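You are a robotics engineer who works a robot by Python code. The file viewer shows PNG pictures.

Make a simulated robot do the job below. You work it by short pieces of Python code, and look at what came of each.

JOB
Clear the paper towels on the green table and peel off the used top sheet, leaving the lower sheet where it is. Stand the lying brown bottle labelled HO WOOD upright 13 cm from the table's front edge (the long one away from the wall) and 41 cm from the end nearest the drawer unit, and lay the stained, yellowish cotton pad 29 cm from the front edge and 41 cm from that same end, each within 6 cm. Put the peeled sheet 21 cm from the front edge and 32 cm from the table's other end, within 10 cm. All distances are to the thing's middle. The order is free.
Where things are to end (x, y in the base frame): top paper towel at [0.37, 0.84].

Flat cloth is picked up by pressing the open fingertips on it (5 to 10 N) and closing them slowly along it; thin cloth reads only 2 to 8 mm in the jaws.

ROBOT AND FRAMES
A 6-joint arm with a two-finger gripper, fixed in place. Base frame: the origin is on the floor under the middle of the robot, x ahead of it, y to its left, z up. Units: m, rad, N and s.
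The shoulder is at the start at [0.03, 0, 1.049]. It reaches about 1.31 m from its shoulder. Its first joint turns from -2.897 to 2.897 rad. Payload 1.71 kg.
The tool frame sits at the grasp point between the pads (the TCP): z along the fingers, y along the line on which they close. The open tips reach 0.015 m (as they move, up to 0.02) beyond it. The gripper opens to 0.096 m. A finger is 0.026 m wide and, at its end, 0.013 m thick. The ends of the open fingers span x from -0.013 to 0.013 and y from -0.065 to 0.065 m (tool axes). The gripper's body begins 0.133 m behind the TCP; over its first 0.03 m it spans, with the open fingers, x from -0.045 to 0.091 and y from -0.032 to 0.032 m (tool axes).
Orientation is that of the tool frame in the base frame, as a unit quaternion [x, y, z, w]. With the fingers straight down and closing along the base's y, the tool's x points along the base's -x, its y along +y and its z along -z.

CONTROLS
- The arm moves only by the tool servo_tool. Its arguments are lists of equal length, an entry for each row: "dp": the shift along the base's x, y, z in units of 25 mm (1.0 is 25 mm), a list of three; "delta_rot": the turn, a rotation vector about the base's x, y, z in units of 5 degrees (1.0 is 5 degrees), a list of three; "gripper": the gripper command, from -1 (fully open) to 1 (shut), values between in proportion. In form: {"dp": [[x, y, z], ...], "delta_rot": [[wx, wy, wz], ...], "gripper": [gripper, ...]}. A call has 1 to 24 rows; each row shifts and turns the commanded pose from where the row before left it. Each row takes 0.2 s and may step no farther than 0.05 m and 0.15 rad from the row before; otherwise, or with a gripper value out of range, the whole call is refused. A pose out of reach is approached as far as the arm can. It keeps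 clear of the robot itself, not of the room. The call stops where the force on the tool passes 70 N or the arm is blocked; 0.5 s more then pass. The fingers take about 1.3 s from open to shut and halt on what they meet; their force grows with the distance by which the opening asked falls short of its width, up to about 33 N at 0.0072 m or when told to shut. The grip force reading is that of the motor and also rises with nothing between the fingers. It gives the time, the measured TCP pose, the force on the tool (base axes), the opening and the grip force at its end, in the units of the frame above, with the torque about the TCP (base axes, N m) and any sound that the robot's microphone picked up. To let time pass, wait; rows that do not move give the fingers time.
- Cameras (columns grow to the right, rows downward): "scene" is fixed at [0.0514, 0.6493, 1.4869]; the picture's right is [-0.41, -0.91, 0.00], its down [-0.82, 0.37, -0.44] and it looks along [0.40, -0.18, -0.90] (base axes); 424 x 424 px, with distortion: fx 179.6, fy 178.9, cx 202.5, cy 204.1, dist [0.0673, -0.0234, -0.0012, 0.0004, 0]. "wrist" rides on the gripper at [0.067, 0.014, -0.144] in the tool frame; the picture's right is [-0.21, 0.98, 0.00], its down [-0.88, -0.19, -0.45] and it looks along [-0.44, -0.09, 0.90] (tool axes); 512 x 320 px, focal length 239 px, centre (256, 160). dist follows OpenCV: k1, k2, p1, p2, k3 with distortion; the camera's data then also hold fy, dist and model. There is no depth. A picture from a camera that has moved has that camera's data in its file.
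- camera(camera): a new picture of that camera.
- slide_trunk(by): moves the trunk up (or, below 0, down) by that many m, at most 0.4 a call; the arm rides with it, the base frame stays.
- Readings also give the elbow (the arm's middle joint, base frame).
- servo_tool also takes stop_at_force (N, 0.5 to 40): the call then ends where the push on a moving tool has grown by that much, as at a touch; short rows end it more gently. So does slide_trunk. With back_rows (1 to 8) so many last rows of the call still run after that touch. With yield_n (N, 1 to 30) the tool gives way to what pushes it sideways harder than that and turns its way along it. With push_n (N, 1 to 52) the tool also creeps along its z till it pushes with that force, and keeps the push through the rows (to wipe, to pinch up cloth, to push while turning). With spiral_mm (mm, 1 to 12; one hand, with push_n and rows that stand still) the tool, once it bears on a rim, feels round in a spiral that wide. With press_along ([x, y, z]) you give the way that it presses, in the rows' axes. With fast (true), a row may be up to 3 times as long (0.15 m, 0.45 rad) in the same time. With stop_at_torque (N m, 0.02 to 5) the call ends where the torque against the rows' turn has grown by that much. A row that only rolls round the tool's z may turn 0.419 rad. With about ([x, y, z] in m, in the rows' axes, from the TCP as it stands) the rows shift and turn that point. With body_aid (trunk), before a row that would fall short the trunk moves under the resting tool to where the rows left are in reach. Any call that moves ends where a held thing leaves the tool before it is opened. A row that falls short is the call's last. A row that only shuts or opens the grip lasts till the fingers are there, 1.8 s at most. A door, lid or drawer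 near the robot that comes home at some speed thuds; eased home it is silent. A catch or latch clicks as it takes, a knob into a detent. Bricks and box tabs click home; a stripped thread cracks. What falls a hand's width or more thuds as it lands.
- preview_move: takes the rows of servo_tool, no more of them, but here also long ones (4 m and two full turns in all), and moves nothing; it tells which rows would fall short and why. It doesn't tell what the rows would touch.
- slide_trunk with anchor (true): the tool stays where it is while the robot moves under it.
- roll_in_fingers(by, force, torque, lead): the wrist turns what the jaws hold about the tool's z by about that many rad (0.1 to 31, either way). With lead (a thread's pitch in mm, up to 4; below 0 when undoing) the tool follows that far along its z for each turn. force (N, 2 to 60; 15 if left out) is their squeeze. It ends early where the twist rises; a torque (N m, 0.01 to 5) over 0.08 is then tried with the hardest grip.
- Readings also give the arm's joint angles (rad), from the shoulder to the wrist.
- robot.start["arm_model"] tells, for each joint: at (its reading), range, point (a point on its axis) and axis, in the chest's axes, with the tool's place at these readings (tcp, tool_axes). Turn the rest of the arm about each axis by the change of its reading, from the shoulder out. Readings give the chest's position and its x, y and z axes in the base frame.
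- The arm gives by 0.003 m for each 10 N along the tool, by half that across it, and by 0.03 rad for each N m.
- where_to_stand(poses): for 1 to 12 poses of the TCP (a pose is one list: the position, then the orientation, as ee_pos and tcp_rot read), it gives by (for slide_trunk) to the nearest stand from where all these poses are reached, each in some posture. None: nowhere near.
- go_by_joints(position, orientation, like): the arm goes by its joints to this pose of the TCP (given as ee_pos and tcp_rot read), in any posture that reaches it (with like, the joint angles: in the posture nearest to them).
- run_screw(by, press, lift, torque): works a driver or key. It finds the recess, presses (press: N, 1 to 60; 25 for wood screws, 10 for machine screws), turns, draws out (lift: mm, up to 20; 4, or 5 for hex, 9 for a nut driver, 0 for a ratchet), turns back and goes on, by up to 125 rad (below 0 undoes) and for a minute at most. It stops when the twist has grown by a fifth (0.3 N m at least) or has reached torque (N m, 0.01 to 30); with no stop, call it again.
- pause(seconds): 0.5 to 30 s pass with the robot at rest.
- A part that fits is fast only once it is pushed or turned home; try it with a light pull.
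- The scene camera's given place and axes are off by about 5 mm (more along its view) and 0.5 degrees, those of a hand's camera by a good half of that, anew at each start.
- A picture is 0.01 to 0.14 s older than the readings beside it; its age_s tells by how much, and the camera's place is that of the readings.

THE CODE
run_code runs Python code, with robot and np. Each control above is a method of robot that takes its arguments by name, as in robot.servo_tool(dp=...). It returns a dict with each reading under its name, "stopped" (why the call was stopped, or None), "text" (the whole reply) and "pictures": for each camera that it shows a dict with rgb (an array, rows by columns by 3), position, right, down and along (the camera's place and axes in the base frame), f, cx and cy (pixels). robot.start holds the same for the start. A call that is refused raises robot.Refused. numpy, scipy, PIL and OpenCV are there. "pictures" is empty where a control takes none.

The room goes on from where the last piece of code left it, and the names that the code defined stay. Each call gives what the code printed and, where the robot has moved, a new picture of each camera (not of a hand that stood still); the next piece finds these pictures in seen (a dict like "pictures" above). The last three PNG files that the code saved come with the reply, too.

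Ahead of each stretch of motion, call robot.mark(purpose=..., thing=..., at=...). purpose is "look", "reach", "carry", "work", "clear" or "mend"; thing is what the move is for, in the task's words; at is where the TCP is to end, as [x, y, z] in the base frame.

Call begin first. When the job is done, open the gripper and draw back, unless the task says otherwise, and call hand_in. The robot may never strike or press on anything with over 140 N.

Request:
begin()

```text
The code runs in /workdir/runs/start0.
clock: 0.0
ee_pos: [0.5731, 0.2047, 1.0283]
tcp_rot: [-0.002, 1.0, 0.0, -0.001]
contact_force: [-0.4, 0.8, 0.1]
ft_torque: [0.0, 0.01, -0.01]
grip_width: 0.0958
grasp_force: 0.1
joint angles: [-0.375, 0.154, 0.0, 2.152, -0.005, 1.557, 0.374]
elbow: [0.1031, 0.0284, 1.5414]
trunk travel left (down, up): [-0.216, 0.174]
chest position: [0.0169, -0.0003, 1.0479]
chest axes: [[0.9999, 0.0004, -0.0157], [-0.0004, 1.0, -0.0001], [0.0157, 0.0001, 0.9999]]
at 0 s; pictures: scene, wrist
```

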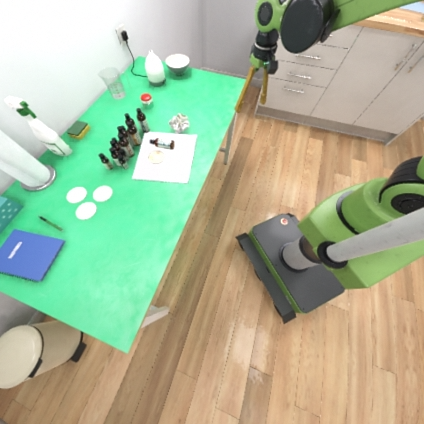

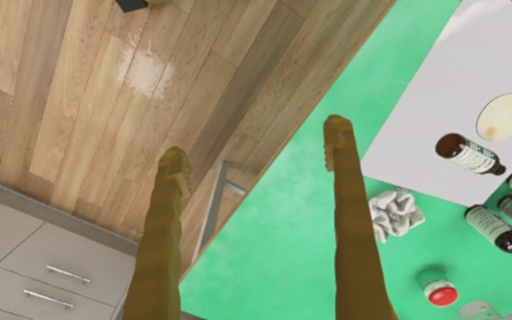

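```python
import cv2
from PIL import Image
s=robot.start
print(s.keys())
for k,p in s['pictures'].items():
    print(k,{a:(b if a!='rgb' else b.shape) for a,b in p.items()})
print(s['arm_model'])
sc=s['pictures']['scene'];wr=s['pictures']['wrist']
Image.fromarray(sc['rgb']).resize((1272,1272),Image.BICUBIC).save('a.png')
Image.fromarray(sc['rgb'][90:230,80:240]).resize((1280,1120),Image.BICUBIC).save('b.png')
Image.fromarray(wr['rgb']).resize((1536,960),Image.BICUBIC).save('c.png')
```

```text
dict_keys(['stopped', 'text', 'clock', 'ee_pos', 'tcp_rot', 'contact_force', 'ft_torque', 'grip_width', 'grasp_force', 'joint angles', 'elbow', 'trunk travel left (down, up)', 'chest position', 'chest axes', 'pictures', 'arm_model'])
scene {'position': array([0.0514, 0.6493, 1.4869]), 'right': array([-0.4125, -0.911 ,  0.    ]), 'down': array([-0.8171,  0.3699, -0.4422]), 'along': array([ 0.4029, -0.1824, -0.8969]), 'f': 179.6, 'cx': 202.5, 'cy': 204.1, 'fy': 178.9, 'dist': array([ 0.0673, -0.0234, -0.0012,  0.0004,  0.    ]), 'model': 'radial', 'age_s': 0.021, 'rgb': (424, 424, 3)}
wrist {'position': array([0.5051, 0.2196, 1.1728]), 'right': array([2.050e-01, 9.787e-01, 7.000e-04]), 'down': array([ 0.877 , -0.184 ,  0.4438]), 'along': array([ 0.4345, -0.0903, -0.8962]), 'f': 239.0, 'cx': 256.0, 'cy': 160.0, 'age_s': 0.021, 'rgb': (320, 512, 3)}
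{'at': [-0.3749, 0.15394, 0.0, 2.15234, -0.00489, 1.55701, 0.37437], 'range': [[-2.86234, 2.86234], [-0.90757, 1.46608], [0.0, 0.0], [0.48869, 2.9147], [-2.86234, 2.86234], [-2.00713, 2.00713], [-3.00197, 3.00197]], 'point': [[0.0164, 0.0, -0.1774], [0.0136, -0.0001, 0.0006], [0.0326, 0.0083, 0.1489], [0.0771, 0.028, 0.495], [0.4393, 0.169, 0.2475], [0.5324, 0.2056, 0.249], [0.5343, 0.2056, 0.184]], 'axis': [[0.0157, 0.0001, -0.9999], [0.0, 0.0, 0.0], [0.0, 0.0, 0.0], [0.0, 0.0, 0.0], [0.9305, 0.3661, 0.0146], [-0.366, 0.9306, -0.0106], [0.0303, 0.0005, -0.9996]], 'slides': [False, False, False, False, False, False, False], 'tcp': [0.54, 0.2057, -0.0029], 'tool_axes': [[-0.9996, -0.0005, -0.0303], [-0.0005, 1.0, 0.0005], [0.0303, 0.0005, -0.9996]]}
at 0 s; pictures: a.png, b.png, c.png
```

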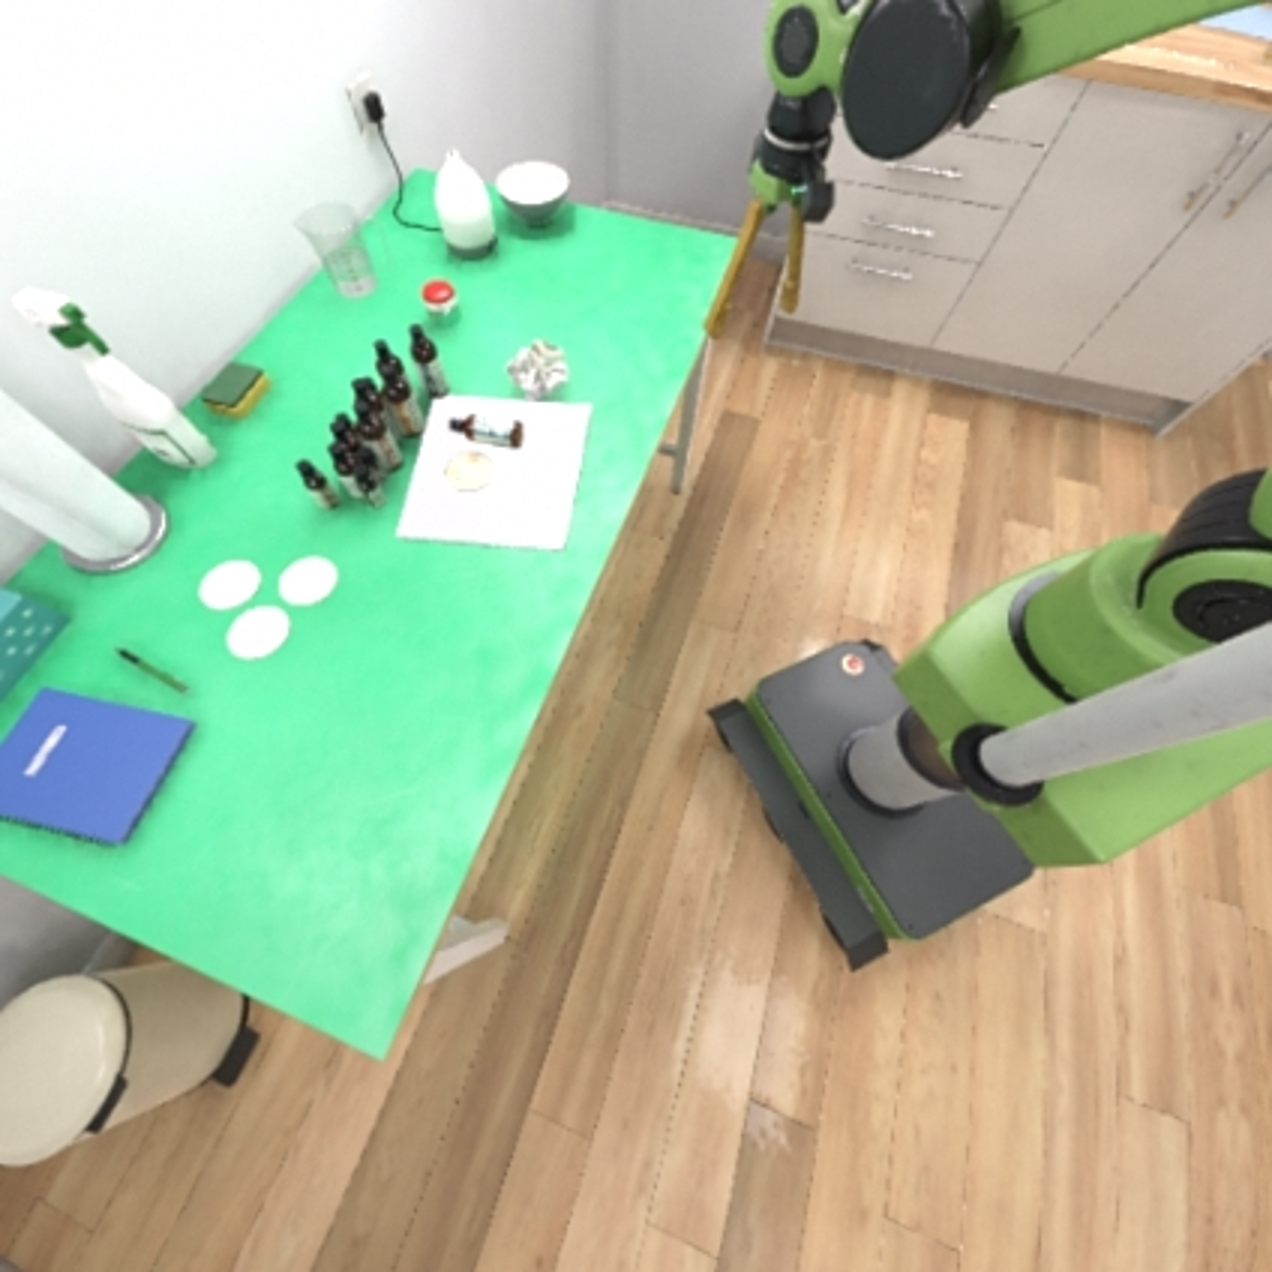

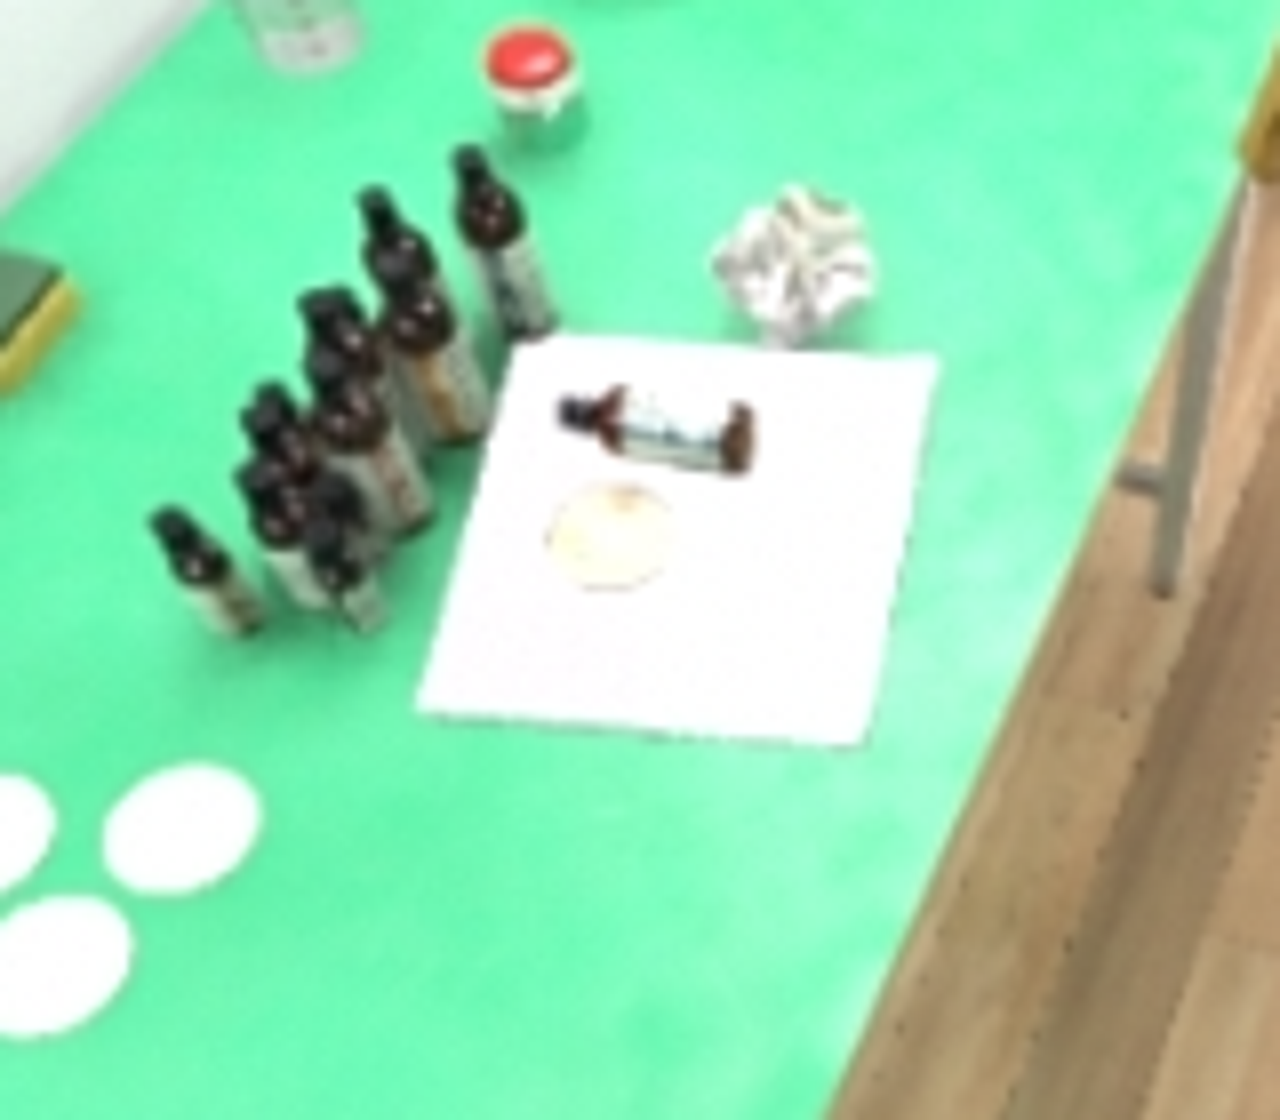

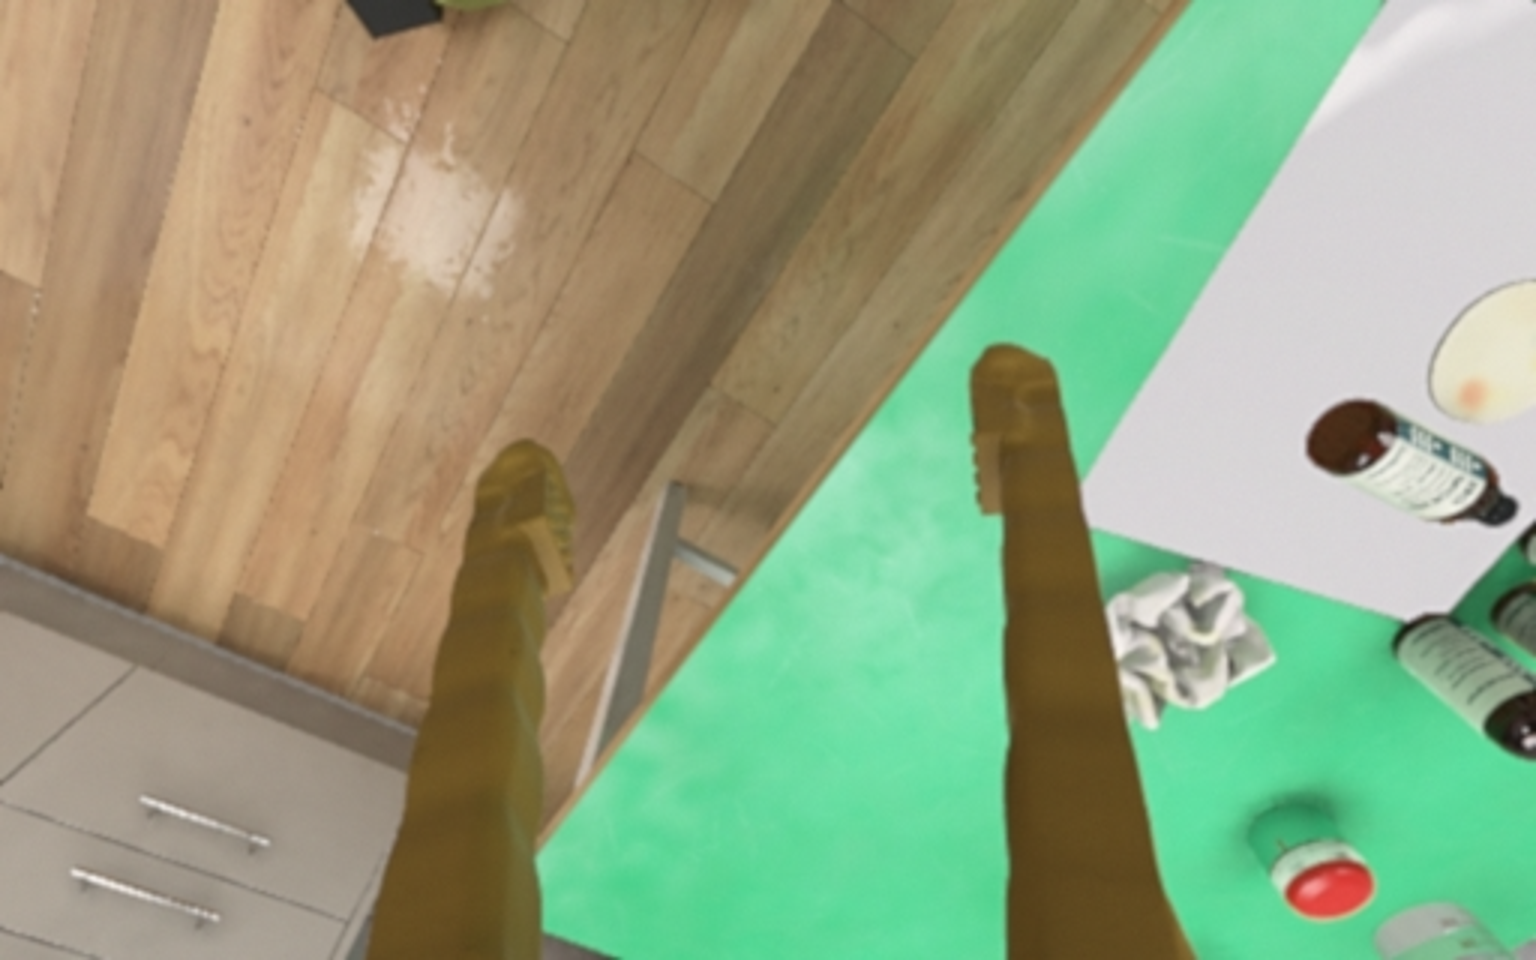

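```python
from scipy.spatial.transform import Rotation as R
np.set_printoptions(precision=4,suppress=True)
def ray(p,u,v):
    if 'dist' in p:
        K=np.array([[p['f'],0,p['cx']],[0,p['fy'],p['cy']],[0,0,1]])
        x,y=cv2.undistortPoints(np.array([[[u,v]]],float),K,np.array(p['dist']))[0,0]
    else:
        x=(u-p['cx'])/p['f'];y=(v-p['cy'])/p['f']
    d=x*p['right']+y*p['down']+p['along']
    return np.array(p['position']),d/np.linalg.norm(d)
def proj(p,P):
    P=np.atleast_2d(P)-p['position']
    z=P@p['along'];x=P@p['right']/z;y=P@p['down']/z
    if 'dist' in p:
        k1,k2,p1,p2,k3=p['dist'];r2=x*x+y*y
        k=1+k1*r2+k2*r2**2+k3*r2**3
        x,y=x*k+2*p1*x*y+p2*(r2+2*x*x),y*k+p1*(r2+2*y*y)+2*p2*x*y
    return np.stack([x*p['f']+p['cx'],y*p.get('fy',p['f'])+p['cy']],-1)
def onz(p,u,v,z):
    o,d=ray(p,u,v);return o+d*(z-o[2])/d[2]
def tri(*rs):
    A=np.zeros((3,3));b=np.zeros(3)
    for o,d in rs:
        M=np.eye(3)-np.outer(d,d);A+=M;b+=M@o
    P=np.linalg.solve(A,b)
    return P,[float(np.linalg.norm(np.cross(P-o,d))) for o,d in rs]
A_=lambda u,v:(u/3-.5,v/3-.5)
B_=lambda u,v:(u/8-.5+80,v/8-.5+90)
for n,a,b in [('table corner',A_(738,238),A_(536,856)),('stain',B_(628,494),A_(1470,396)),('red',B_(528,58),A_(1329,888)),('sheet corner',B_(940,357),A_(1064,519)),('cap',B_(575,413),A_(1497,508))]:
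    print(n,tri(ray(sc,*a),ray(wr,*b)))
```

```text
table corner (array([0.8897, 0.0021, 0.8857]), [0.020179383644056262, 0.020179383644056074])
stain (array([0.7267, 0.5871, 0.7839]), [0.0038991739034020434, 0.003899173903401821])
red (array([1.0975, 0.5283, 0.8238]), [0.00038642424755942024, 0.00038642424755923793])
sheet corner (array([0.7636, 0.3578, 0.7772]), [0.002337815547756149, 0.002337815547755966])
cap (array([0.7909, 0.5987, 0.8013]), [0.0004820637888852727, 0.0004820637888850132])
at 0 s; pictures: none, as the robot has not moved
```

```python
def ortho(p,z,x0,x1,y0,y1,res=0.001,grid=0.1):
    xs=np.arange(x0,x1,res);ys=np.arange(y1,y0,-res)
    X,Y=np.meshgrid(xs,ys);P=np.stack([X.ravel(),Y.ravel(),np.full(X.size,z)],-1)
    uv=proj(p,P).astype(np.float32)
    uv[((P-p['position'])@p['along'])<0.02]=-10
    im=cv2.remap(p['rgb'],uv[:,0].reshape(X.shape),uv[:,1].reshape(X.shape),cv2.INTER_CUBIC)
    im=np.ascontiguousarray(im)
    if grid:
      for g in np.arange(np.ceil(x0/grid)*grid,x1,grid):
        c=int(round((g-x0)/res));im[::4,min(c,im.shape[1]-1)]=(255,0,0);cv2.putText(im,'%.2f'%g,(c+2,12),0,.45,(255,0,0),1)
      for g in np.arange(np.ceil(y0/grid)*grid,y1,grid):
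        r=int(round((y1-g)/res));im[min(r,im.shape[0]-1),::4]=(255,0,0);cv2.putText(im,'%.2f'%g,(2,r-2),0,.45,(255,0,0),1)
    return im
ZT=0.776
Image.fromarray(ortho(sc,ZT,-0.2,1.5,-0.2,1.5,0.0014)).save('a.png')
Image.fromarray(ortho(wr,ZT,0.3,1.3,-0.1,0.9,0.001)).save('b.png')
for n,a in [('near corner',A_(384,1059)),('edge',A_(560,664)),('edge',A_(700,350)),('end',A_(738,238)),('end',A_(600,207)),('far corner',A_(416,168)),('other end',A_(0,875))]:
    print(n,onz(sc,*a,ZT))
for a in [A_(536,856),A_(1193,0),A_(540,931),A_(618,959)]: print(onz(wr,*a,ZT))
```

```text
near corner [0.0029 0.9227 0.776 ]
edge [0.3272 0.6    0.776 ]
edge [0.8098 0.1165 0.776 ]
end [ 1.0784 -0.1193  0.776 ]
end [1.306  0.1037 0.776 ]
far corner [1.617  0.4356 0.776 ]
other end [0.3525 1.2774 0.776 ]
[ 0.9981 -0.082   0.776 ]
[0.494  0.4228 0.776 ]
[ 1.0948 -0.1135  0.776 ]
[ 1.1492 -0.0576  0.776 ]
at 0 s; pictures: a.png, b.png
```

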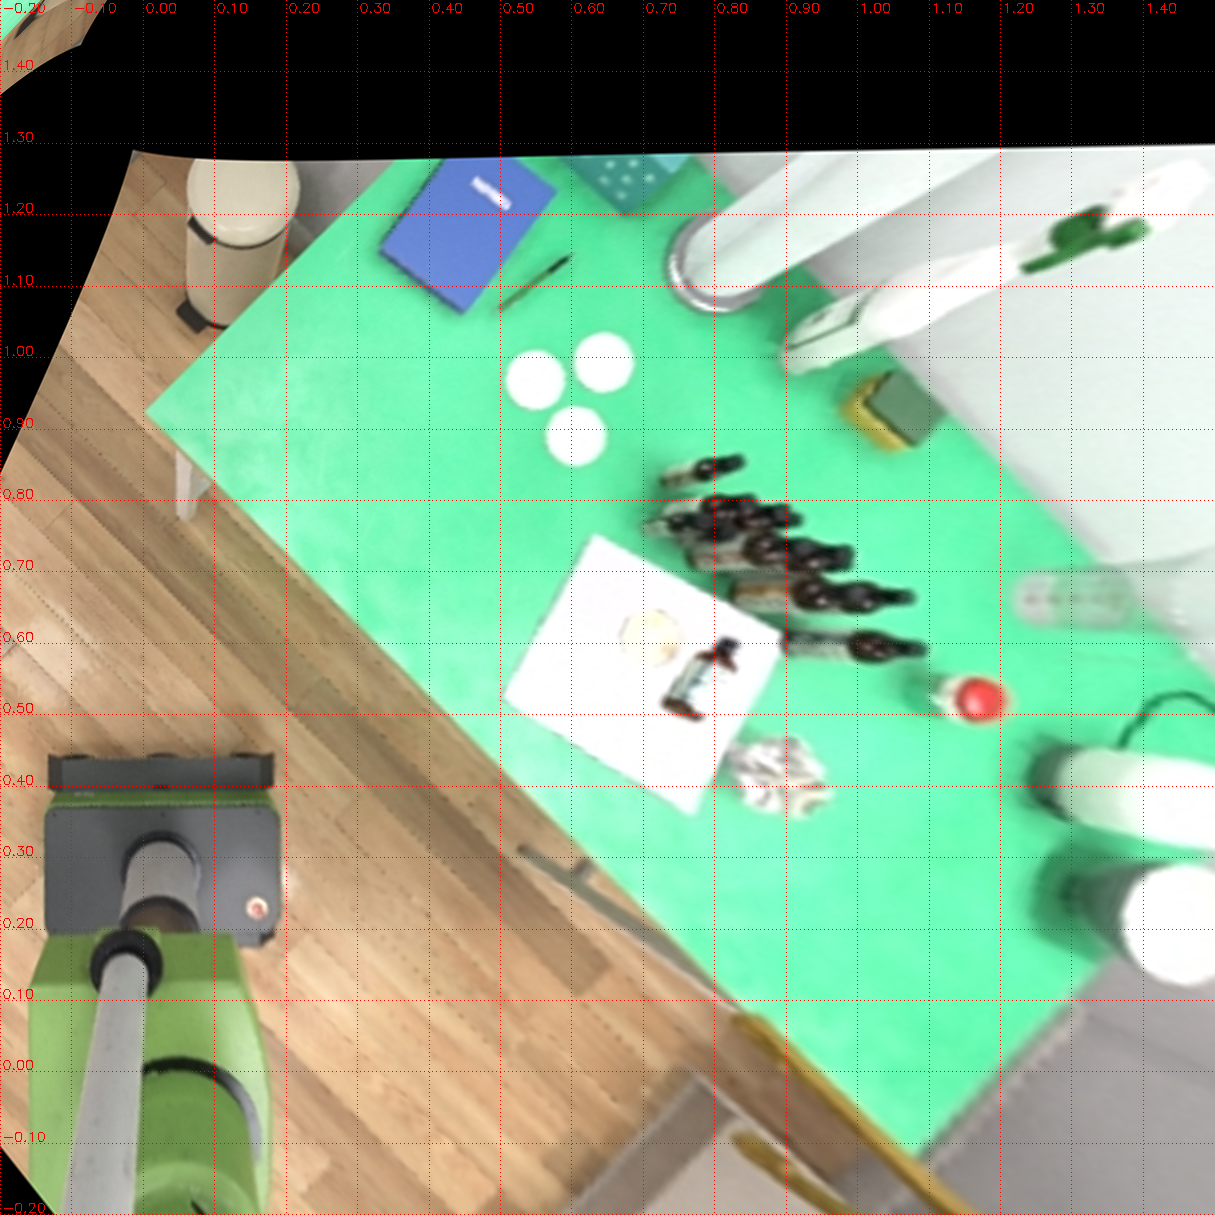

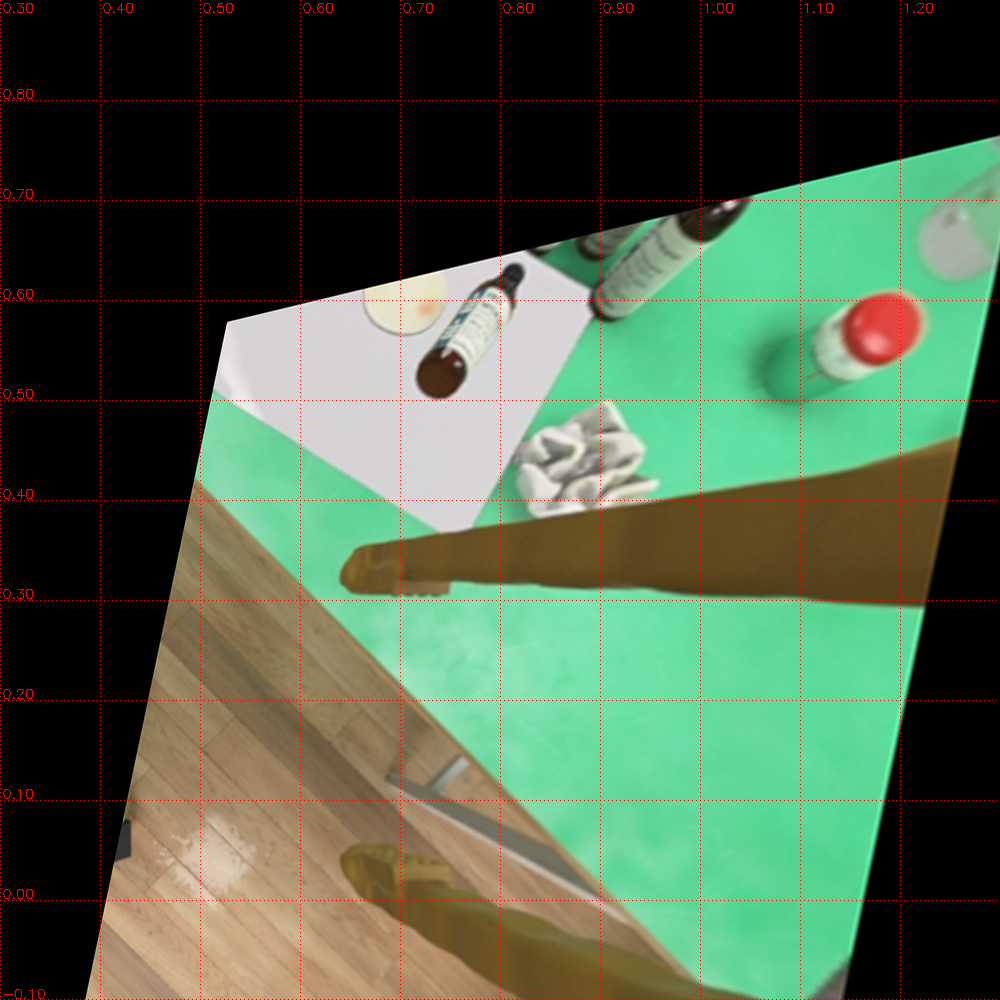

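```python
Z=np.array([0,0,1.])
def ori(az,t):
    # az: heading (deg) away from the camera side; t: deg, >0 fingers point along heading, <0 fingers point back
    a=np.array([np.cos(np.radians(az)),np.sin(np.radians(az)),0]);t=np.radians(t)
    z=-np.cos(t)*Z+np.sin(t)*a;y=np.cross(Z,a);x=np.cross(y,z)
    return R.from_matrix(np.stack([x,y,z],1))
print(ori(0,0).as_quat())
print('base',tri(ray(sc,*B_(748,440)),ray(wr,*A_(1343,441))))
# heights of standing bottles
for n,bot,top in [('b1',B_(527,325),B_(468,155)),('b2',B_(455,425),B_(400,265)),('b3',B_(402,512),B_(325,358))]:
    P=onz(sc,*bot,ZT);print(n,P,tri((P,Z),ray(sc,*top)))
for t in [0,-15,-25,-35,-45]:
    poses=[[0.76,0.55,0.80]+list(ori(60,t).as_quat()),[0.76,0.55,0.92]+list(ori(60,t).as_quat())]
    print(t,robot.where_to_stand(poses=poses)['text'])
    for az in [15,60]:
        print('   place',az,robot.where_to_stand(poses=[[0.862,0.24,0.835]+list(ori(az,90+t).as_quat())])['text'])
print(robot.where_to_stand(poses=[[0.975,0.353,0.79]+list(ori(20,0).as_quat())])['text'])
```

```text
[0. 1. 0. 0.]
base (array([0.729 , 0.506 , 0.7981]), [0.0005044172792656368, 0.0005044172792656152])
b1 [0.9078 0.6021 0.776 ] (array([0.9078, 0.6015, 0.8991]), [0.0005424929876199834, 0.000542492987619924])
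b2 [0.8396 0.6711 0.776 ] (array([0.8397, 0.6667, 0.8941]), [0.004363711620096436, 0.004363711620096627])
b3 [0.7818 0.7212 0.776 ] (array([0.7819, 0.72  , 0.8961]), [0.0012189488610837259, 0.0012189488610835717])
0 by: 0.0
   place 15 by: -0.1
   place 60 by: 0.0
-15 by: 0.0
   place 15 by: 0.0
   place 60 by: 0.0
-25 by: None
   place 15 by: 0.0
   place 60 by: 0.0
-35 by: None
   place 15 by: 0.0
   place 60 by: 0.0
-45 by: None
   place 15 by: 0.0
   place 60 by: 0.0
by: None
at 0 s; pictures: scene, wrist
```

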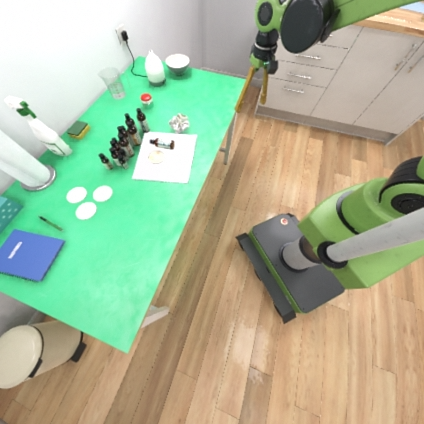

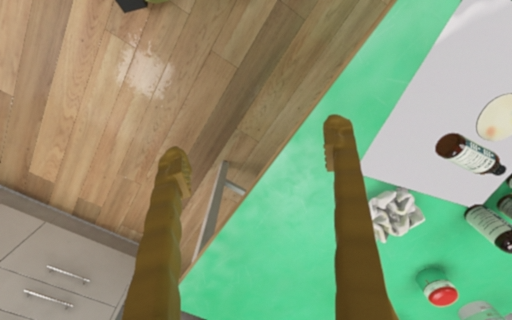

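```python
from scipy.spatial.transform import Slerp
from scipy.interpolate import PchipInterpolator
class S: pass
S.p=np.array(s['ee_pos']);S.r=R.from_quat(s['tcp_rot']);S.g=-1.0
G=lambda w:float(np.clip(1-2*w/0.096,-1,1))
def plan(wps,v=0.035,w=0.12,p0=None,r0=None,g0=None,nmin=2,ease=True):
    P=[S.p if p0 is None else np.array(p0,float)];Rs=[S.r if r0 is None else r0];Gs=[S.g if g0 is None else g0]
    for p,r,g in wps:
        P.append(np.array(p,float));Rs.append(Rs[-1] if r is None else r);Gs.append(Gs[-1] if g is None else g)
    T=[0]
    for i in range(1,len(P)):
        T.append(T[-1]+max(np.linalg.norm(P[i]-P[i-1])/v,(Rs[i]*Rs[i-1].inv()).magnitude()/w,0.3))
    T=np.array(T);n=max(nmin,int(np.ceil(T[-1]))+(2 if ease else 0))
    while True:
        wt=np.ones(n)
        if ease and n>=5: wt[0]=wt[-1]=0.35;wt[1]=wt[-2]=0.7
        ts=np.clip(np.r_[0,np.cumsum(wt)]/wt.sum()*T[-1],0,T[-1])
        pp=PchipInterpolator(T,np.array(P))(ts);rr=Slerp(T,R.concatenate(Rs))(ts);gg=np.interp(ts,T,Gs)
        dp=np.diff(pp,axis=0);dr=(rr[1:]*rr[:-1].inv()).as_rotvec()
        if np.linalg.norm(dp,axis=1).max()<0.0495 and np.linalg.norm(dr,axis=1).max()<0.149: break
        n+=1
    return dict(dp=(dp/0.025).tolist(),delta_rot=(dr/np.radians(5)).tolist(),gripper=gg[1:].tolist())
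def upd(r,g=None):
    S.p=np.array(r['ee_pos']);S.r=R.from_quat(r['tcp_rot']);S.last=r
    if g is not None:S.g=g
def run(rows,quiet=False,**kw):
    n=len(rows['dp'])
    for i in range(0,n,24):
        c={k:v[i:i+24] for k,v in rows.items()}
        r=robot.servo_tool(**c,**kw);upd(r,c['gripper'][-1])
        if r['stopped']: break
    if not quiet: print(n,'rows;',r['text'])
    return r
def prev(poses):
    p,r=S.p,S.r;dp=[];dr=[]
    for q,o in poses:
        q=np.array(q,float);dp.append(((q-p)/0.025).tolist());dr.append(((o*r.inv()).as_rotvec()/np.radians(5)).tolist());p,r=q,o
    return robot.preview_move(dp=dp,delta_rot=dr,gripper=[S.g]*len(dp))['text']
for t in [-12,-15,-18,-21]:
    print(t,prev([([0.70,0.50,0.94],ori(56,-5)),([0.765,0.555,0.86],ori(56,t)),([0.762,0.555,0.80],ori(56,t)),([0.75,0.54,0.90],ori(56,t)),([0.82,0.33,0.95],ori(48,50)),([0.862,0.24,0.88],ori(45,90+t)),([0.862,0.24,0.835],ori(45,90+t)),([0.80,0.18,0.87],ori(45,90+t))]))
for t in [5,10,15,20]:
    print(t,prev([([0.975,0.353,0.87],ori(25,t)),([0.975,0.353,0.79],ori(25,t))]))
```

```text
-12 every row is in reach
-15 every row is in reach
-18 every row is in reach
-21 every row is in reach
5 every row is in reach
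10 every row is in reach
15 every row is in reach
20 every row is in reach
at 0 s; pictures: scene, wrist
```

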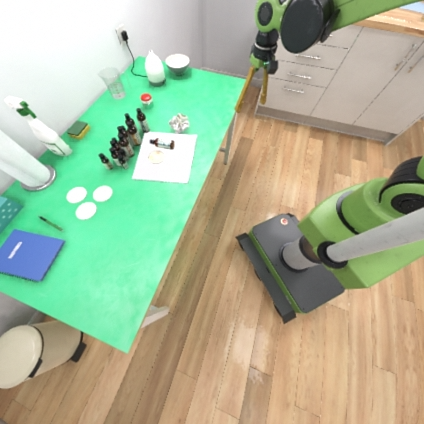

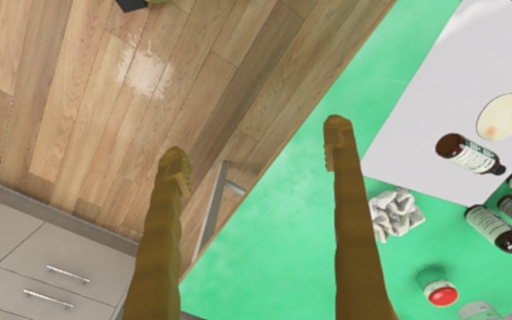

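```python
robot.mark(purpose="reach",thing="lying brown bottle labelled HO WOOD",at=[0.76,0.552,0.80])
r=run(plan([([0.715,0.495,0.915],ori(56,-10),G(0.07))]))
w1=robot.camera(camera='wrist')['pictures']['wrist']
Image.fromarray(w1['rgb']).resize((1536,960),Image.BICUBIC).save('a.png')
Image.fromarray(ortho(w1,ZT,0.45,1.0,0.3,0.85,0.0005,0.05)).save('b.png')
```

```text
12 rows; clock: 3.6
ee_pos: [0.713, 0.4966, 0.9162]
tcp_rot: [-0.467, 0.88, -0.041, -0.077]
contact_force: [-0.3, 0.8, -0.5]
ft_torque: [0.0, 0.02, -0.01]
grip_width: 0.0696
grasp_force: 0.0
joint angles: [-0.658, 0.817, 0.0, 2.056, -0.065, 1.724, -0.321]
elbow: [0.3192, 0.2194, 1.391]
joints allow a turn about the tool's z of: [3.316, -2.618]
trunk travel left (down, up): [-0.216, 0.174]
chest position: [0.017, -0.0003, 1.048]
chest axes: [[0.9999, 0.0002, -0.0157], [-0.0002, 1.0, 0.0], [0.0157, 0.0, 0.9999]]
at 4 s; pictures: scene, wrist, a.png, b.png
```

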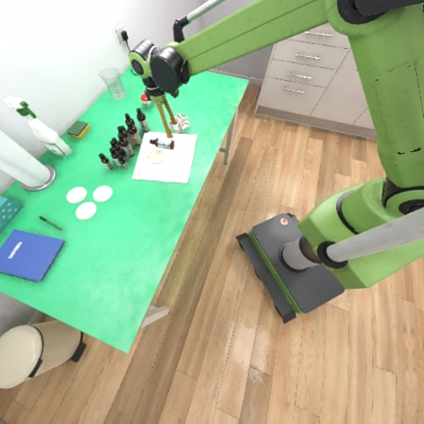

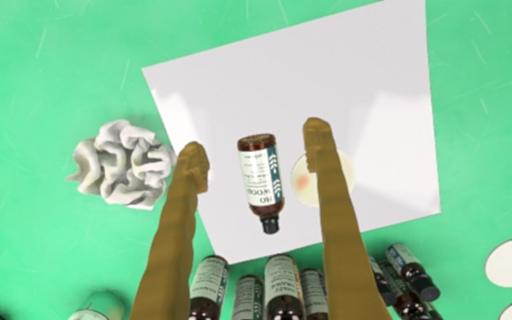

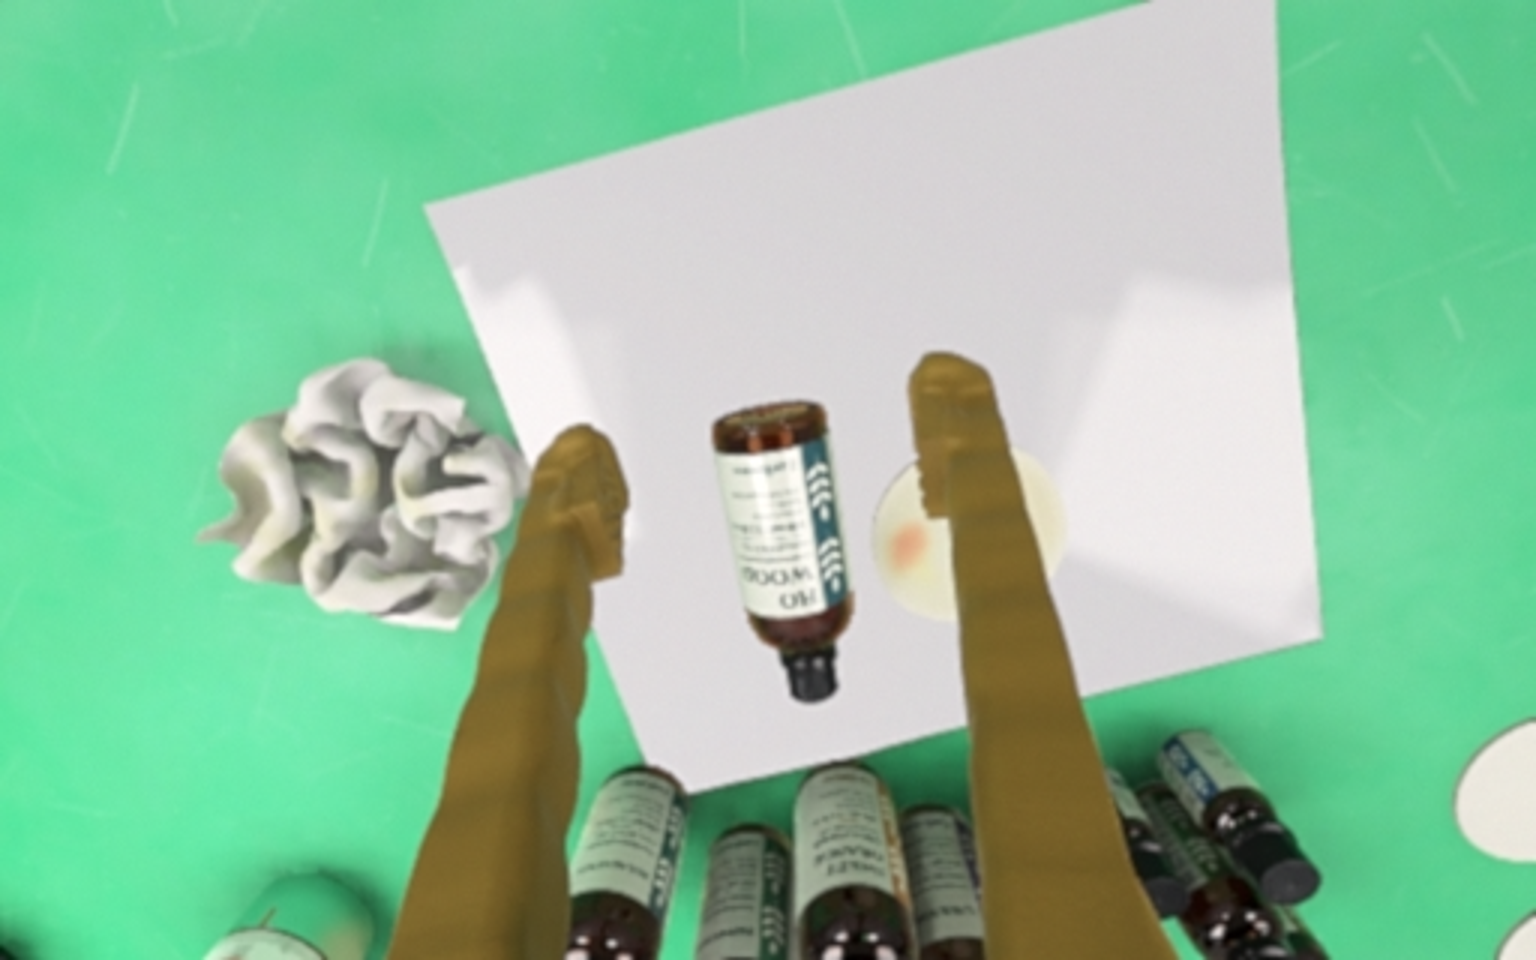

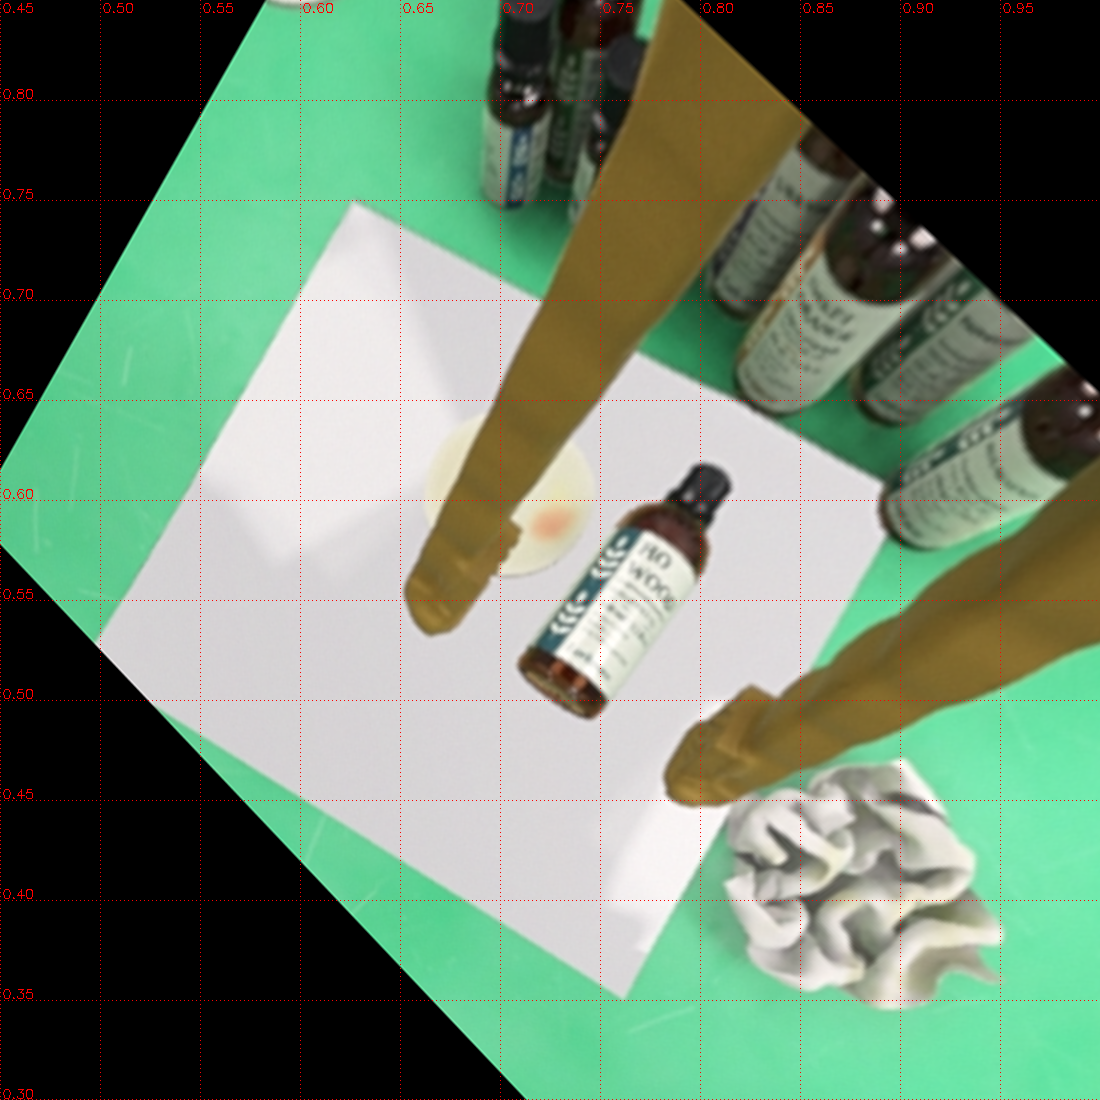

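```python
print('stain',tri(ray(w1,*A_(908,545)),ray(wr,*A_(1470,396))),tri(ray(w1,*A_(908,545)),ray(sc,*B_(628,494))))
print('corner',tri(ray(w1,*A_(424,205)),ray(wr,*A_(1064,519))),tri(ray(w1,*A_(424,205)),ray(sc,*B_(940,357))))
print('corner2',tri(ray(w1,*A_(1323,637)),ray(sc,*B_(416,711))))
print('cap',tri(ray(w1,*A_(812,675)),ray(wr,*A_(1497,508)),ray(sc,*B_(575,413))))
print('base',tri(ray(w1,*A_(768,416)),ray(wr,*A_(1343,441)),ray(sc,*B_(748,440))))
ims=[ortho(p,0.80,0.66,0.86,0.45,0.65,0.0004,0.02) for p in (w1,wr,sc)]
Image.fromarray(np.hstack(ims)).save('a.png')
Image.fromarray(ortho(w1,0.80,0.66,0.86,0.45,0.65,0.0002,0.02)).save('b.png')
```

```text
stain (array([0.7243, 0.586 , 0.7811]), [0.0002704814576391497, 0.00027048145763906704]) (array([0.725 , 0.586 , 0.7883]), [0.0031264980186947997, 0.003126498018694834])
corner (array([0.7581, 0.3541, 0.7835]), [0.0010676095353762953, 0.001067609535375974]) (array([0.7576, 0.3587, 0.7875]), [0.003293976237654762, 0.003293976237654853])
corner2 (array([0.6273, 0.7506, 0.7778]), [0.0025210457699442828, 0.0025210457699441653])
cap (array([0.7909, 0.5969, 0.8006]), [0.0034707863180340444, 0.0016348837967215507, 0.002125315640089267])
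base (array([0.7253, 0.5039, 0.8011]), [0.0032561126952658707, 0.0015168528718149594, 0.003110638345631205])
at 4 s; pictures: a.png, b.png
```

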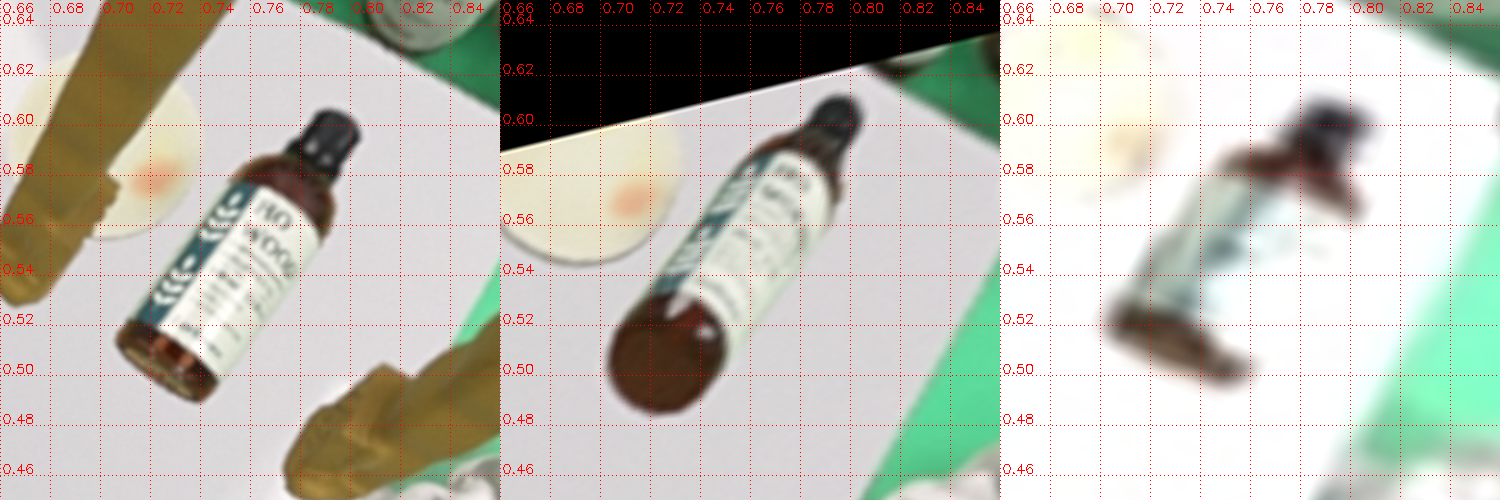

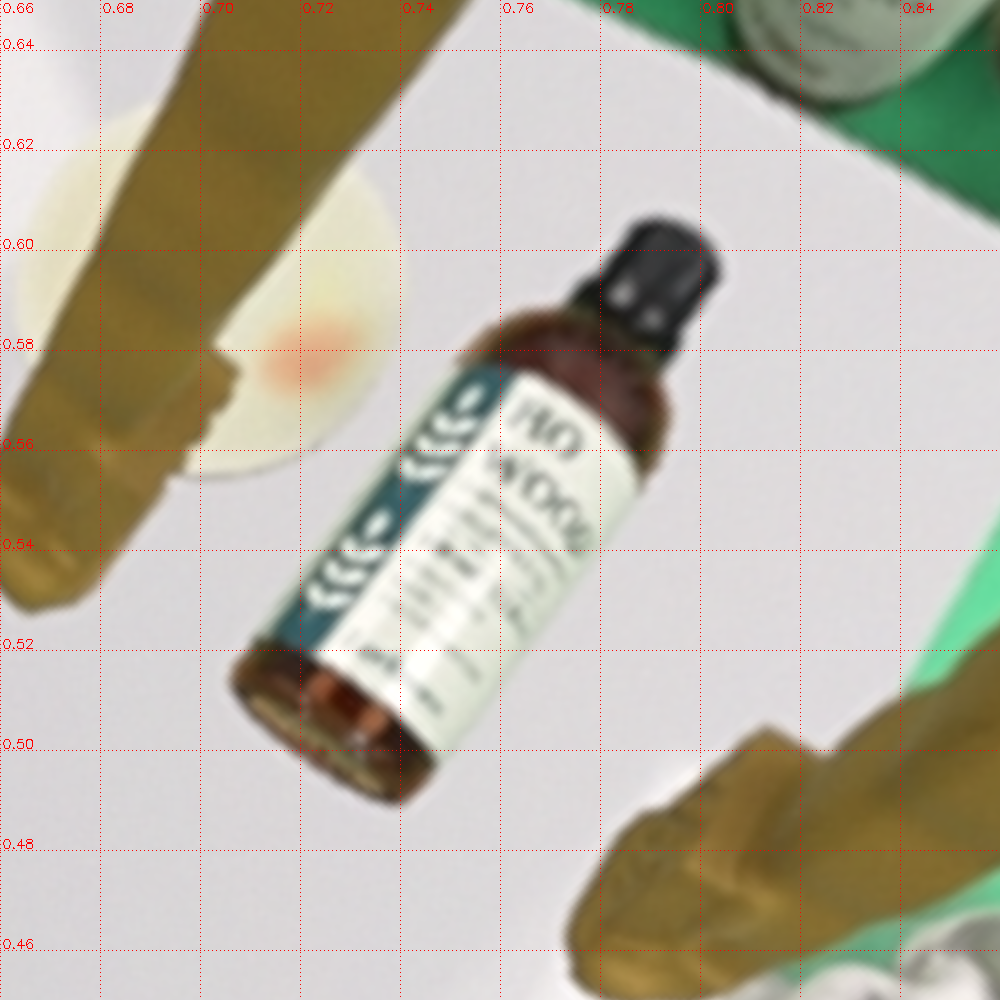

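```python
r=run(plan([([0.752,0.541,0.855],ori(54.4,-18),None),([0.759,0.551,0.805],ori(54.4,-18),None)],v=0.022))
w2=robot.camera(camera='wrist')['pictures']['wrist']
Image.fromarray(w2['rgb']).resize((1536,960),Image.BICUBIC).save('a.png')
Image.fromarray(ortho(w2,0.80,0.66,0.86,0.45,0.65,0.0002,0.02)).save('b.png')
```

```text
9 rows; clock: 5.8
ee_pos: [0.7576, 0.5492, 0.8038]
tcp_rot: [-0.45, 0.88, -0.069, -0.139]
contact_force: [0.4, -0.6, 0.0]
ft_torque: [0.01, 0.0, 0.01]
grip_width: 0.0696
grasp_force: 0.0
joint angles: [-0.681, 1.152, 0.0, 2.007, -0.093, 1.859, -0.278]
elbow: [0.3839, 0.2852, 1.2559]
joints allow a turn about the tool's z of: [3.142, -2.618]
trunk travel left (down, up): [-0.216, 0.174]
chest position: [0.0172, -0.0002, 1.048]
chest axes: [[0.9999, 0.0002, -0.0159], [-0.0002, 1.0, -0.0001], [0.0159, 0.0001, 0.9999]]
at 6 s; pictures: scene, wrist, a.png, b.png
```

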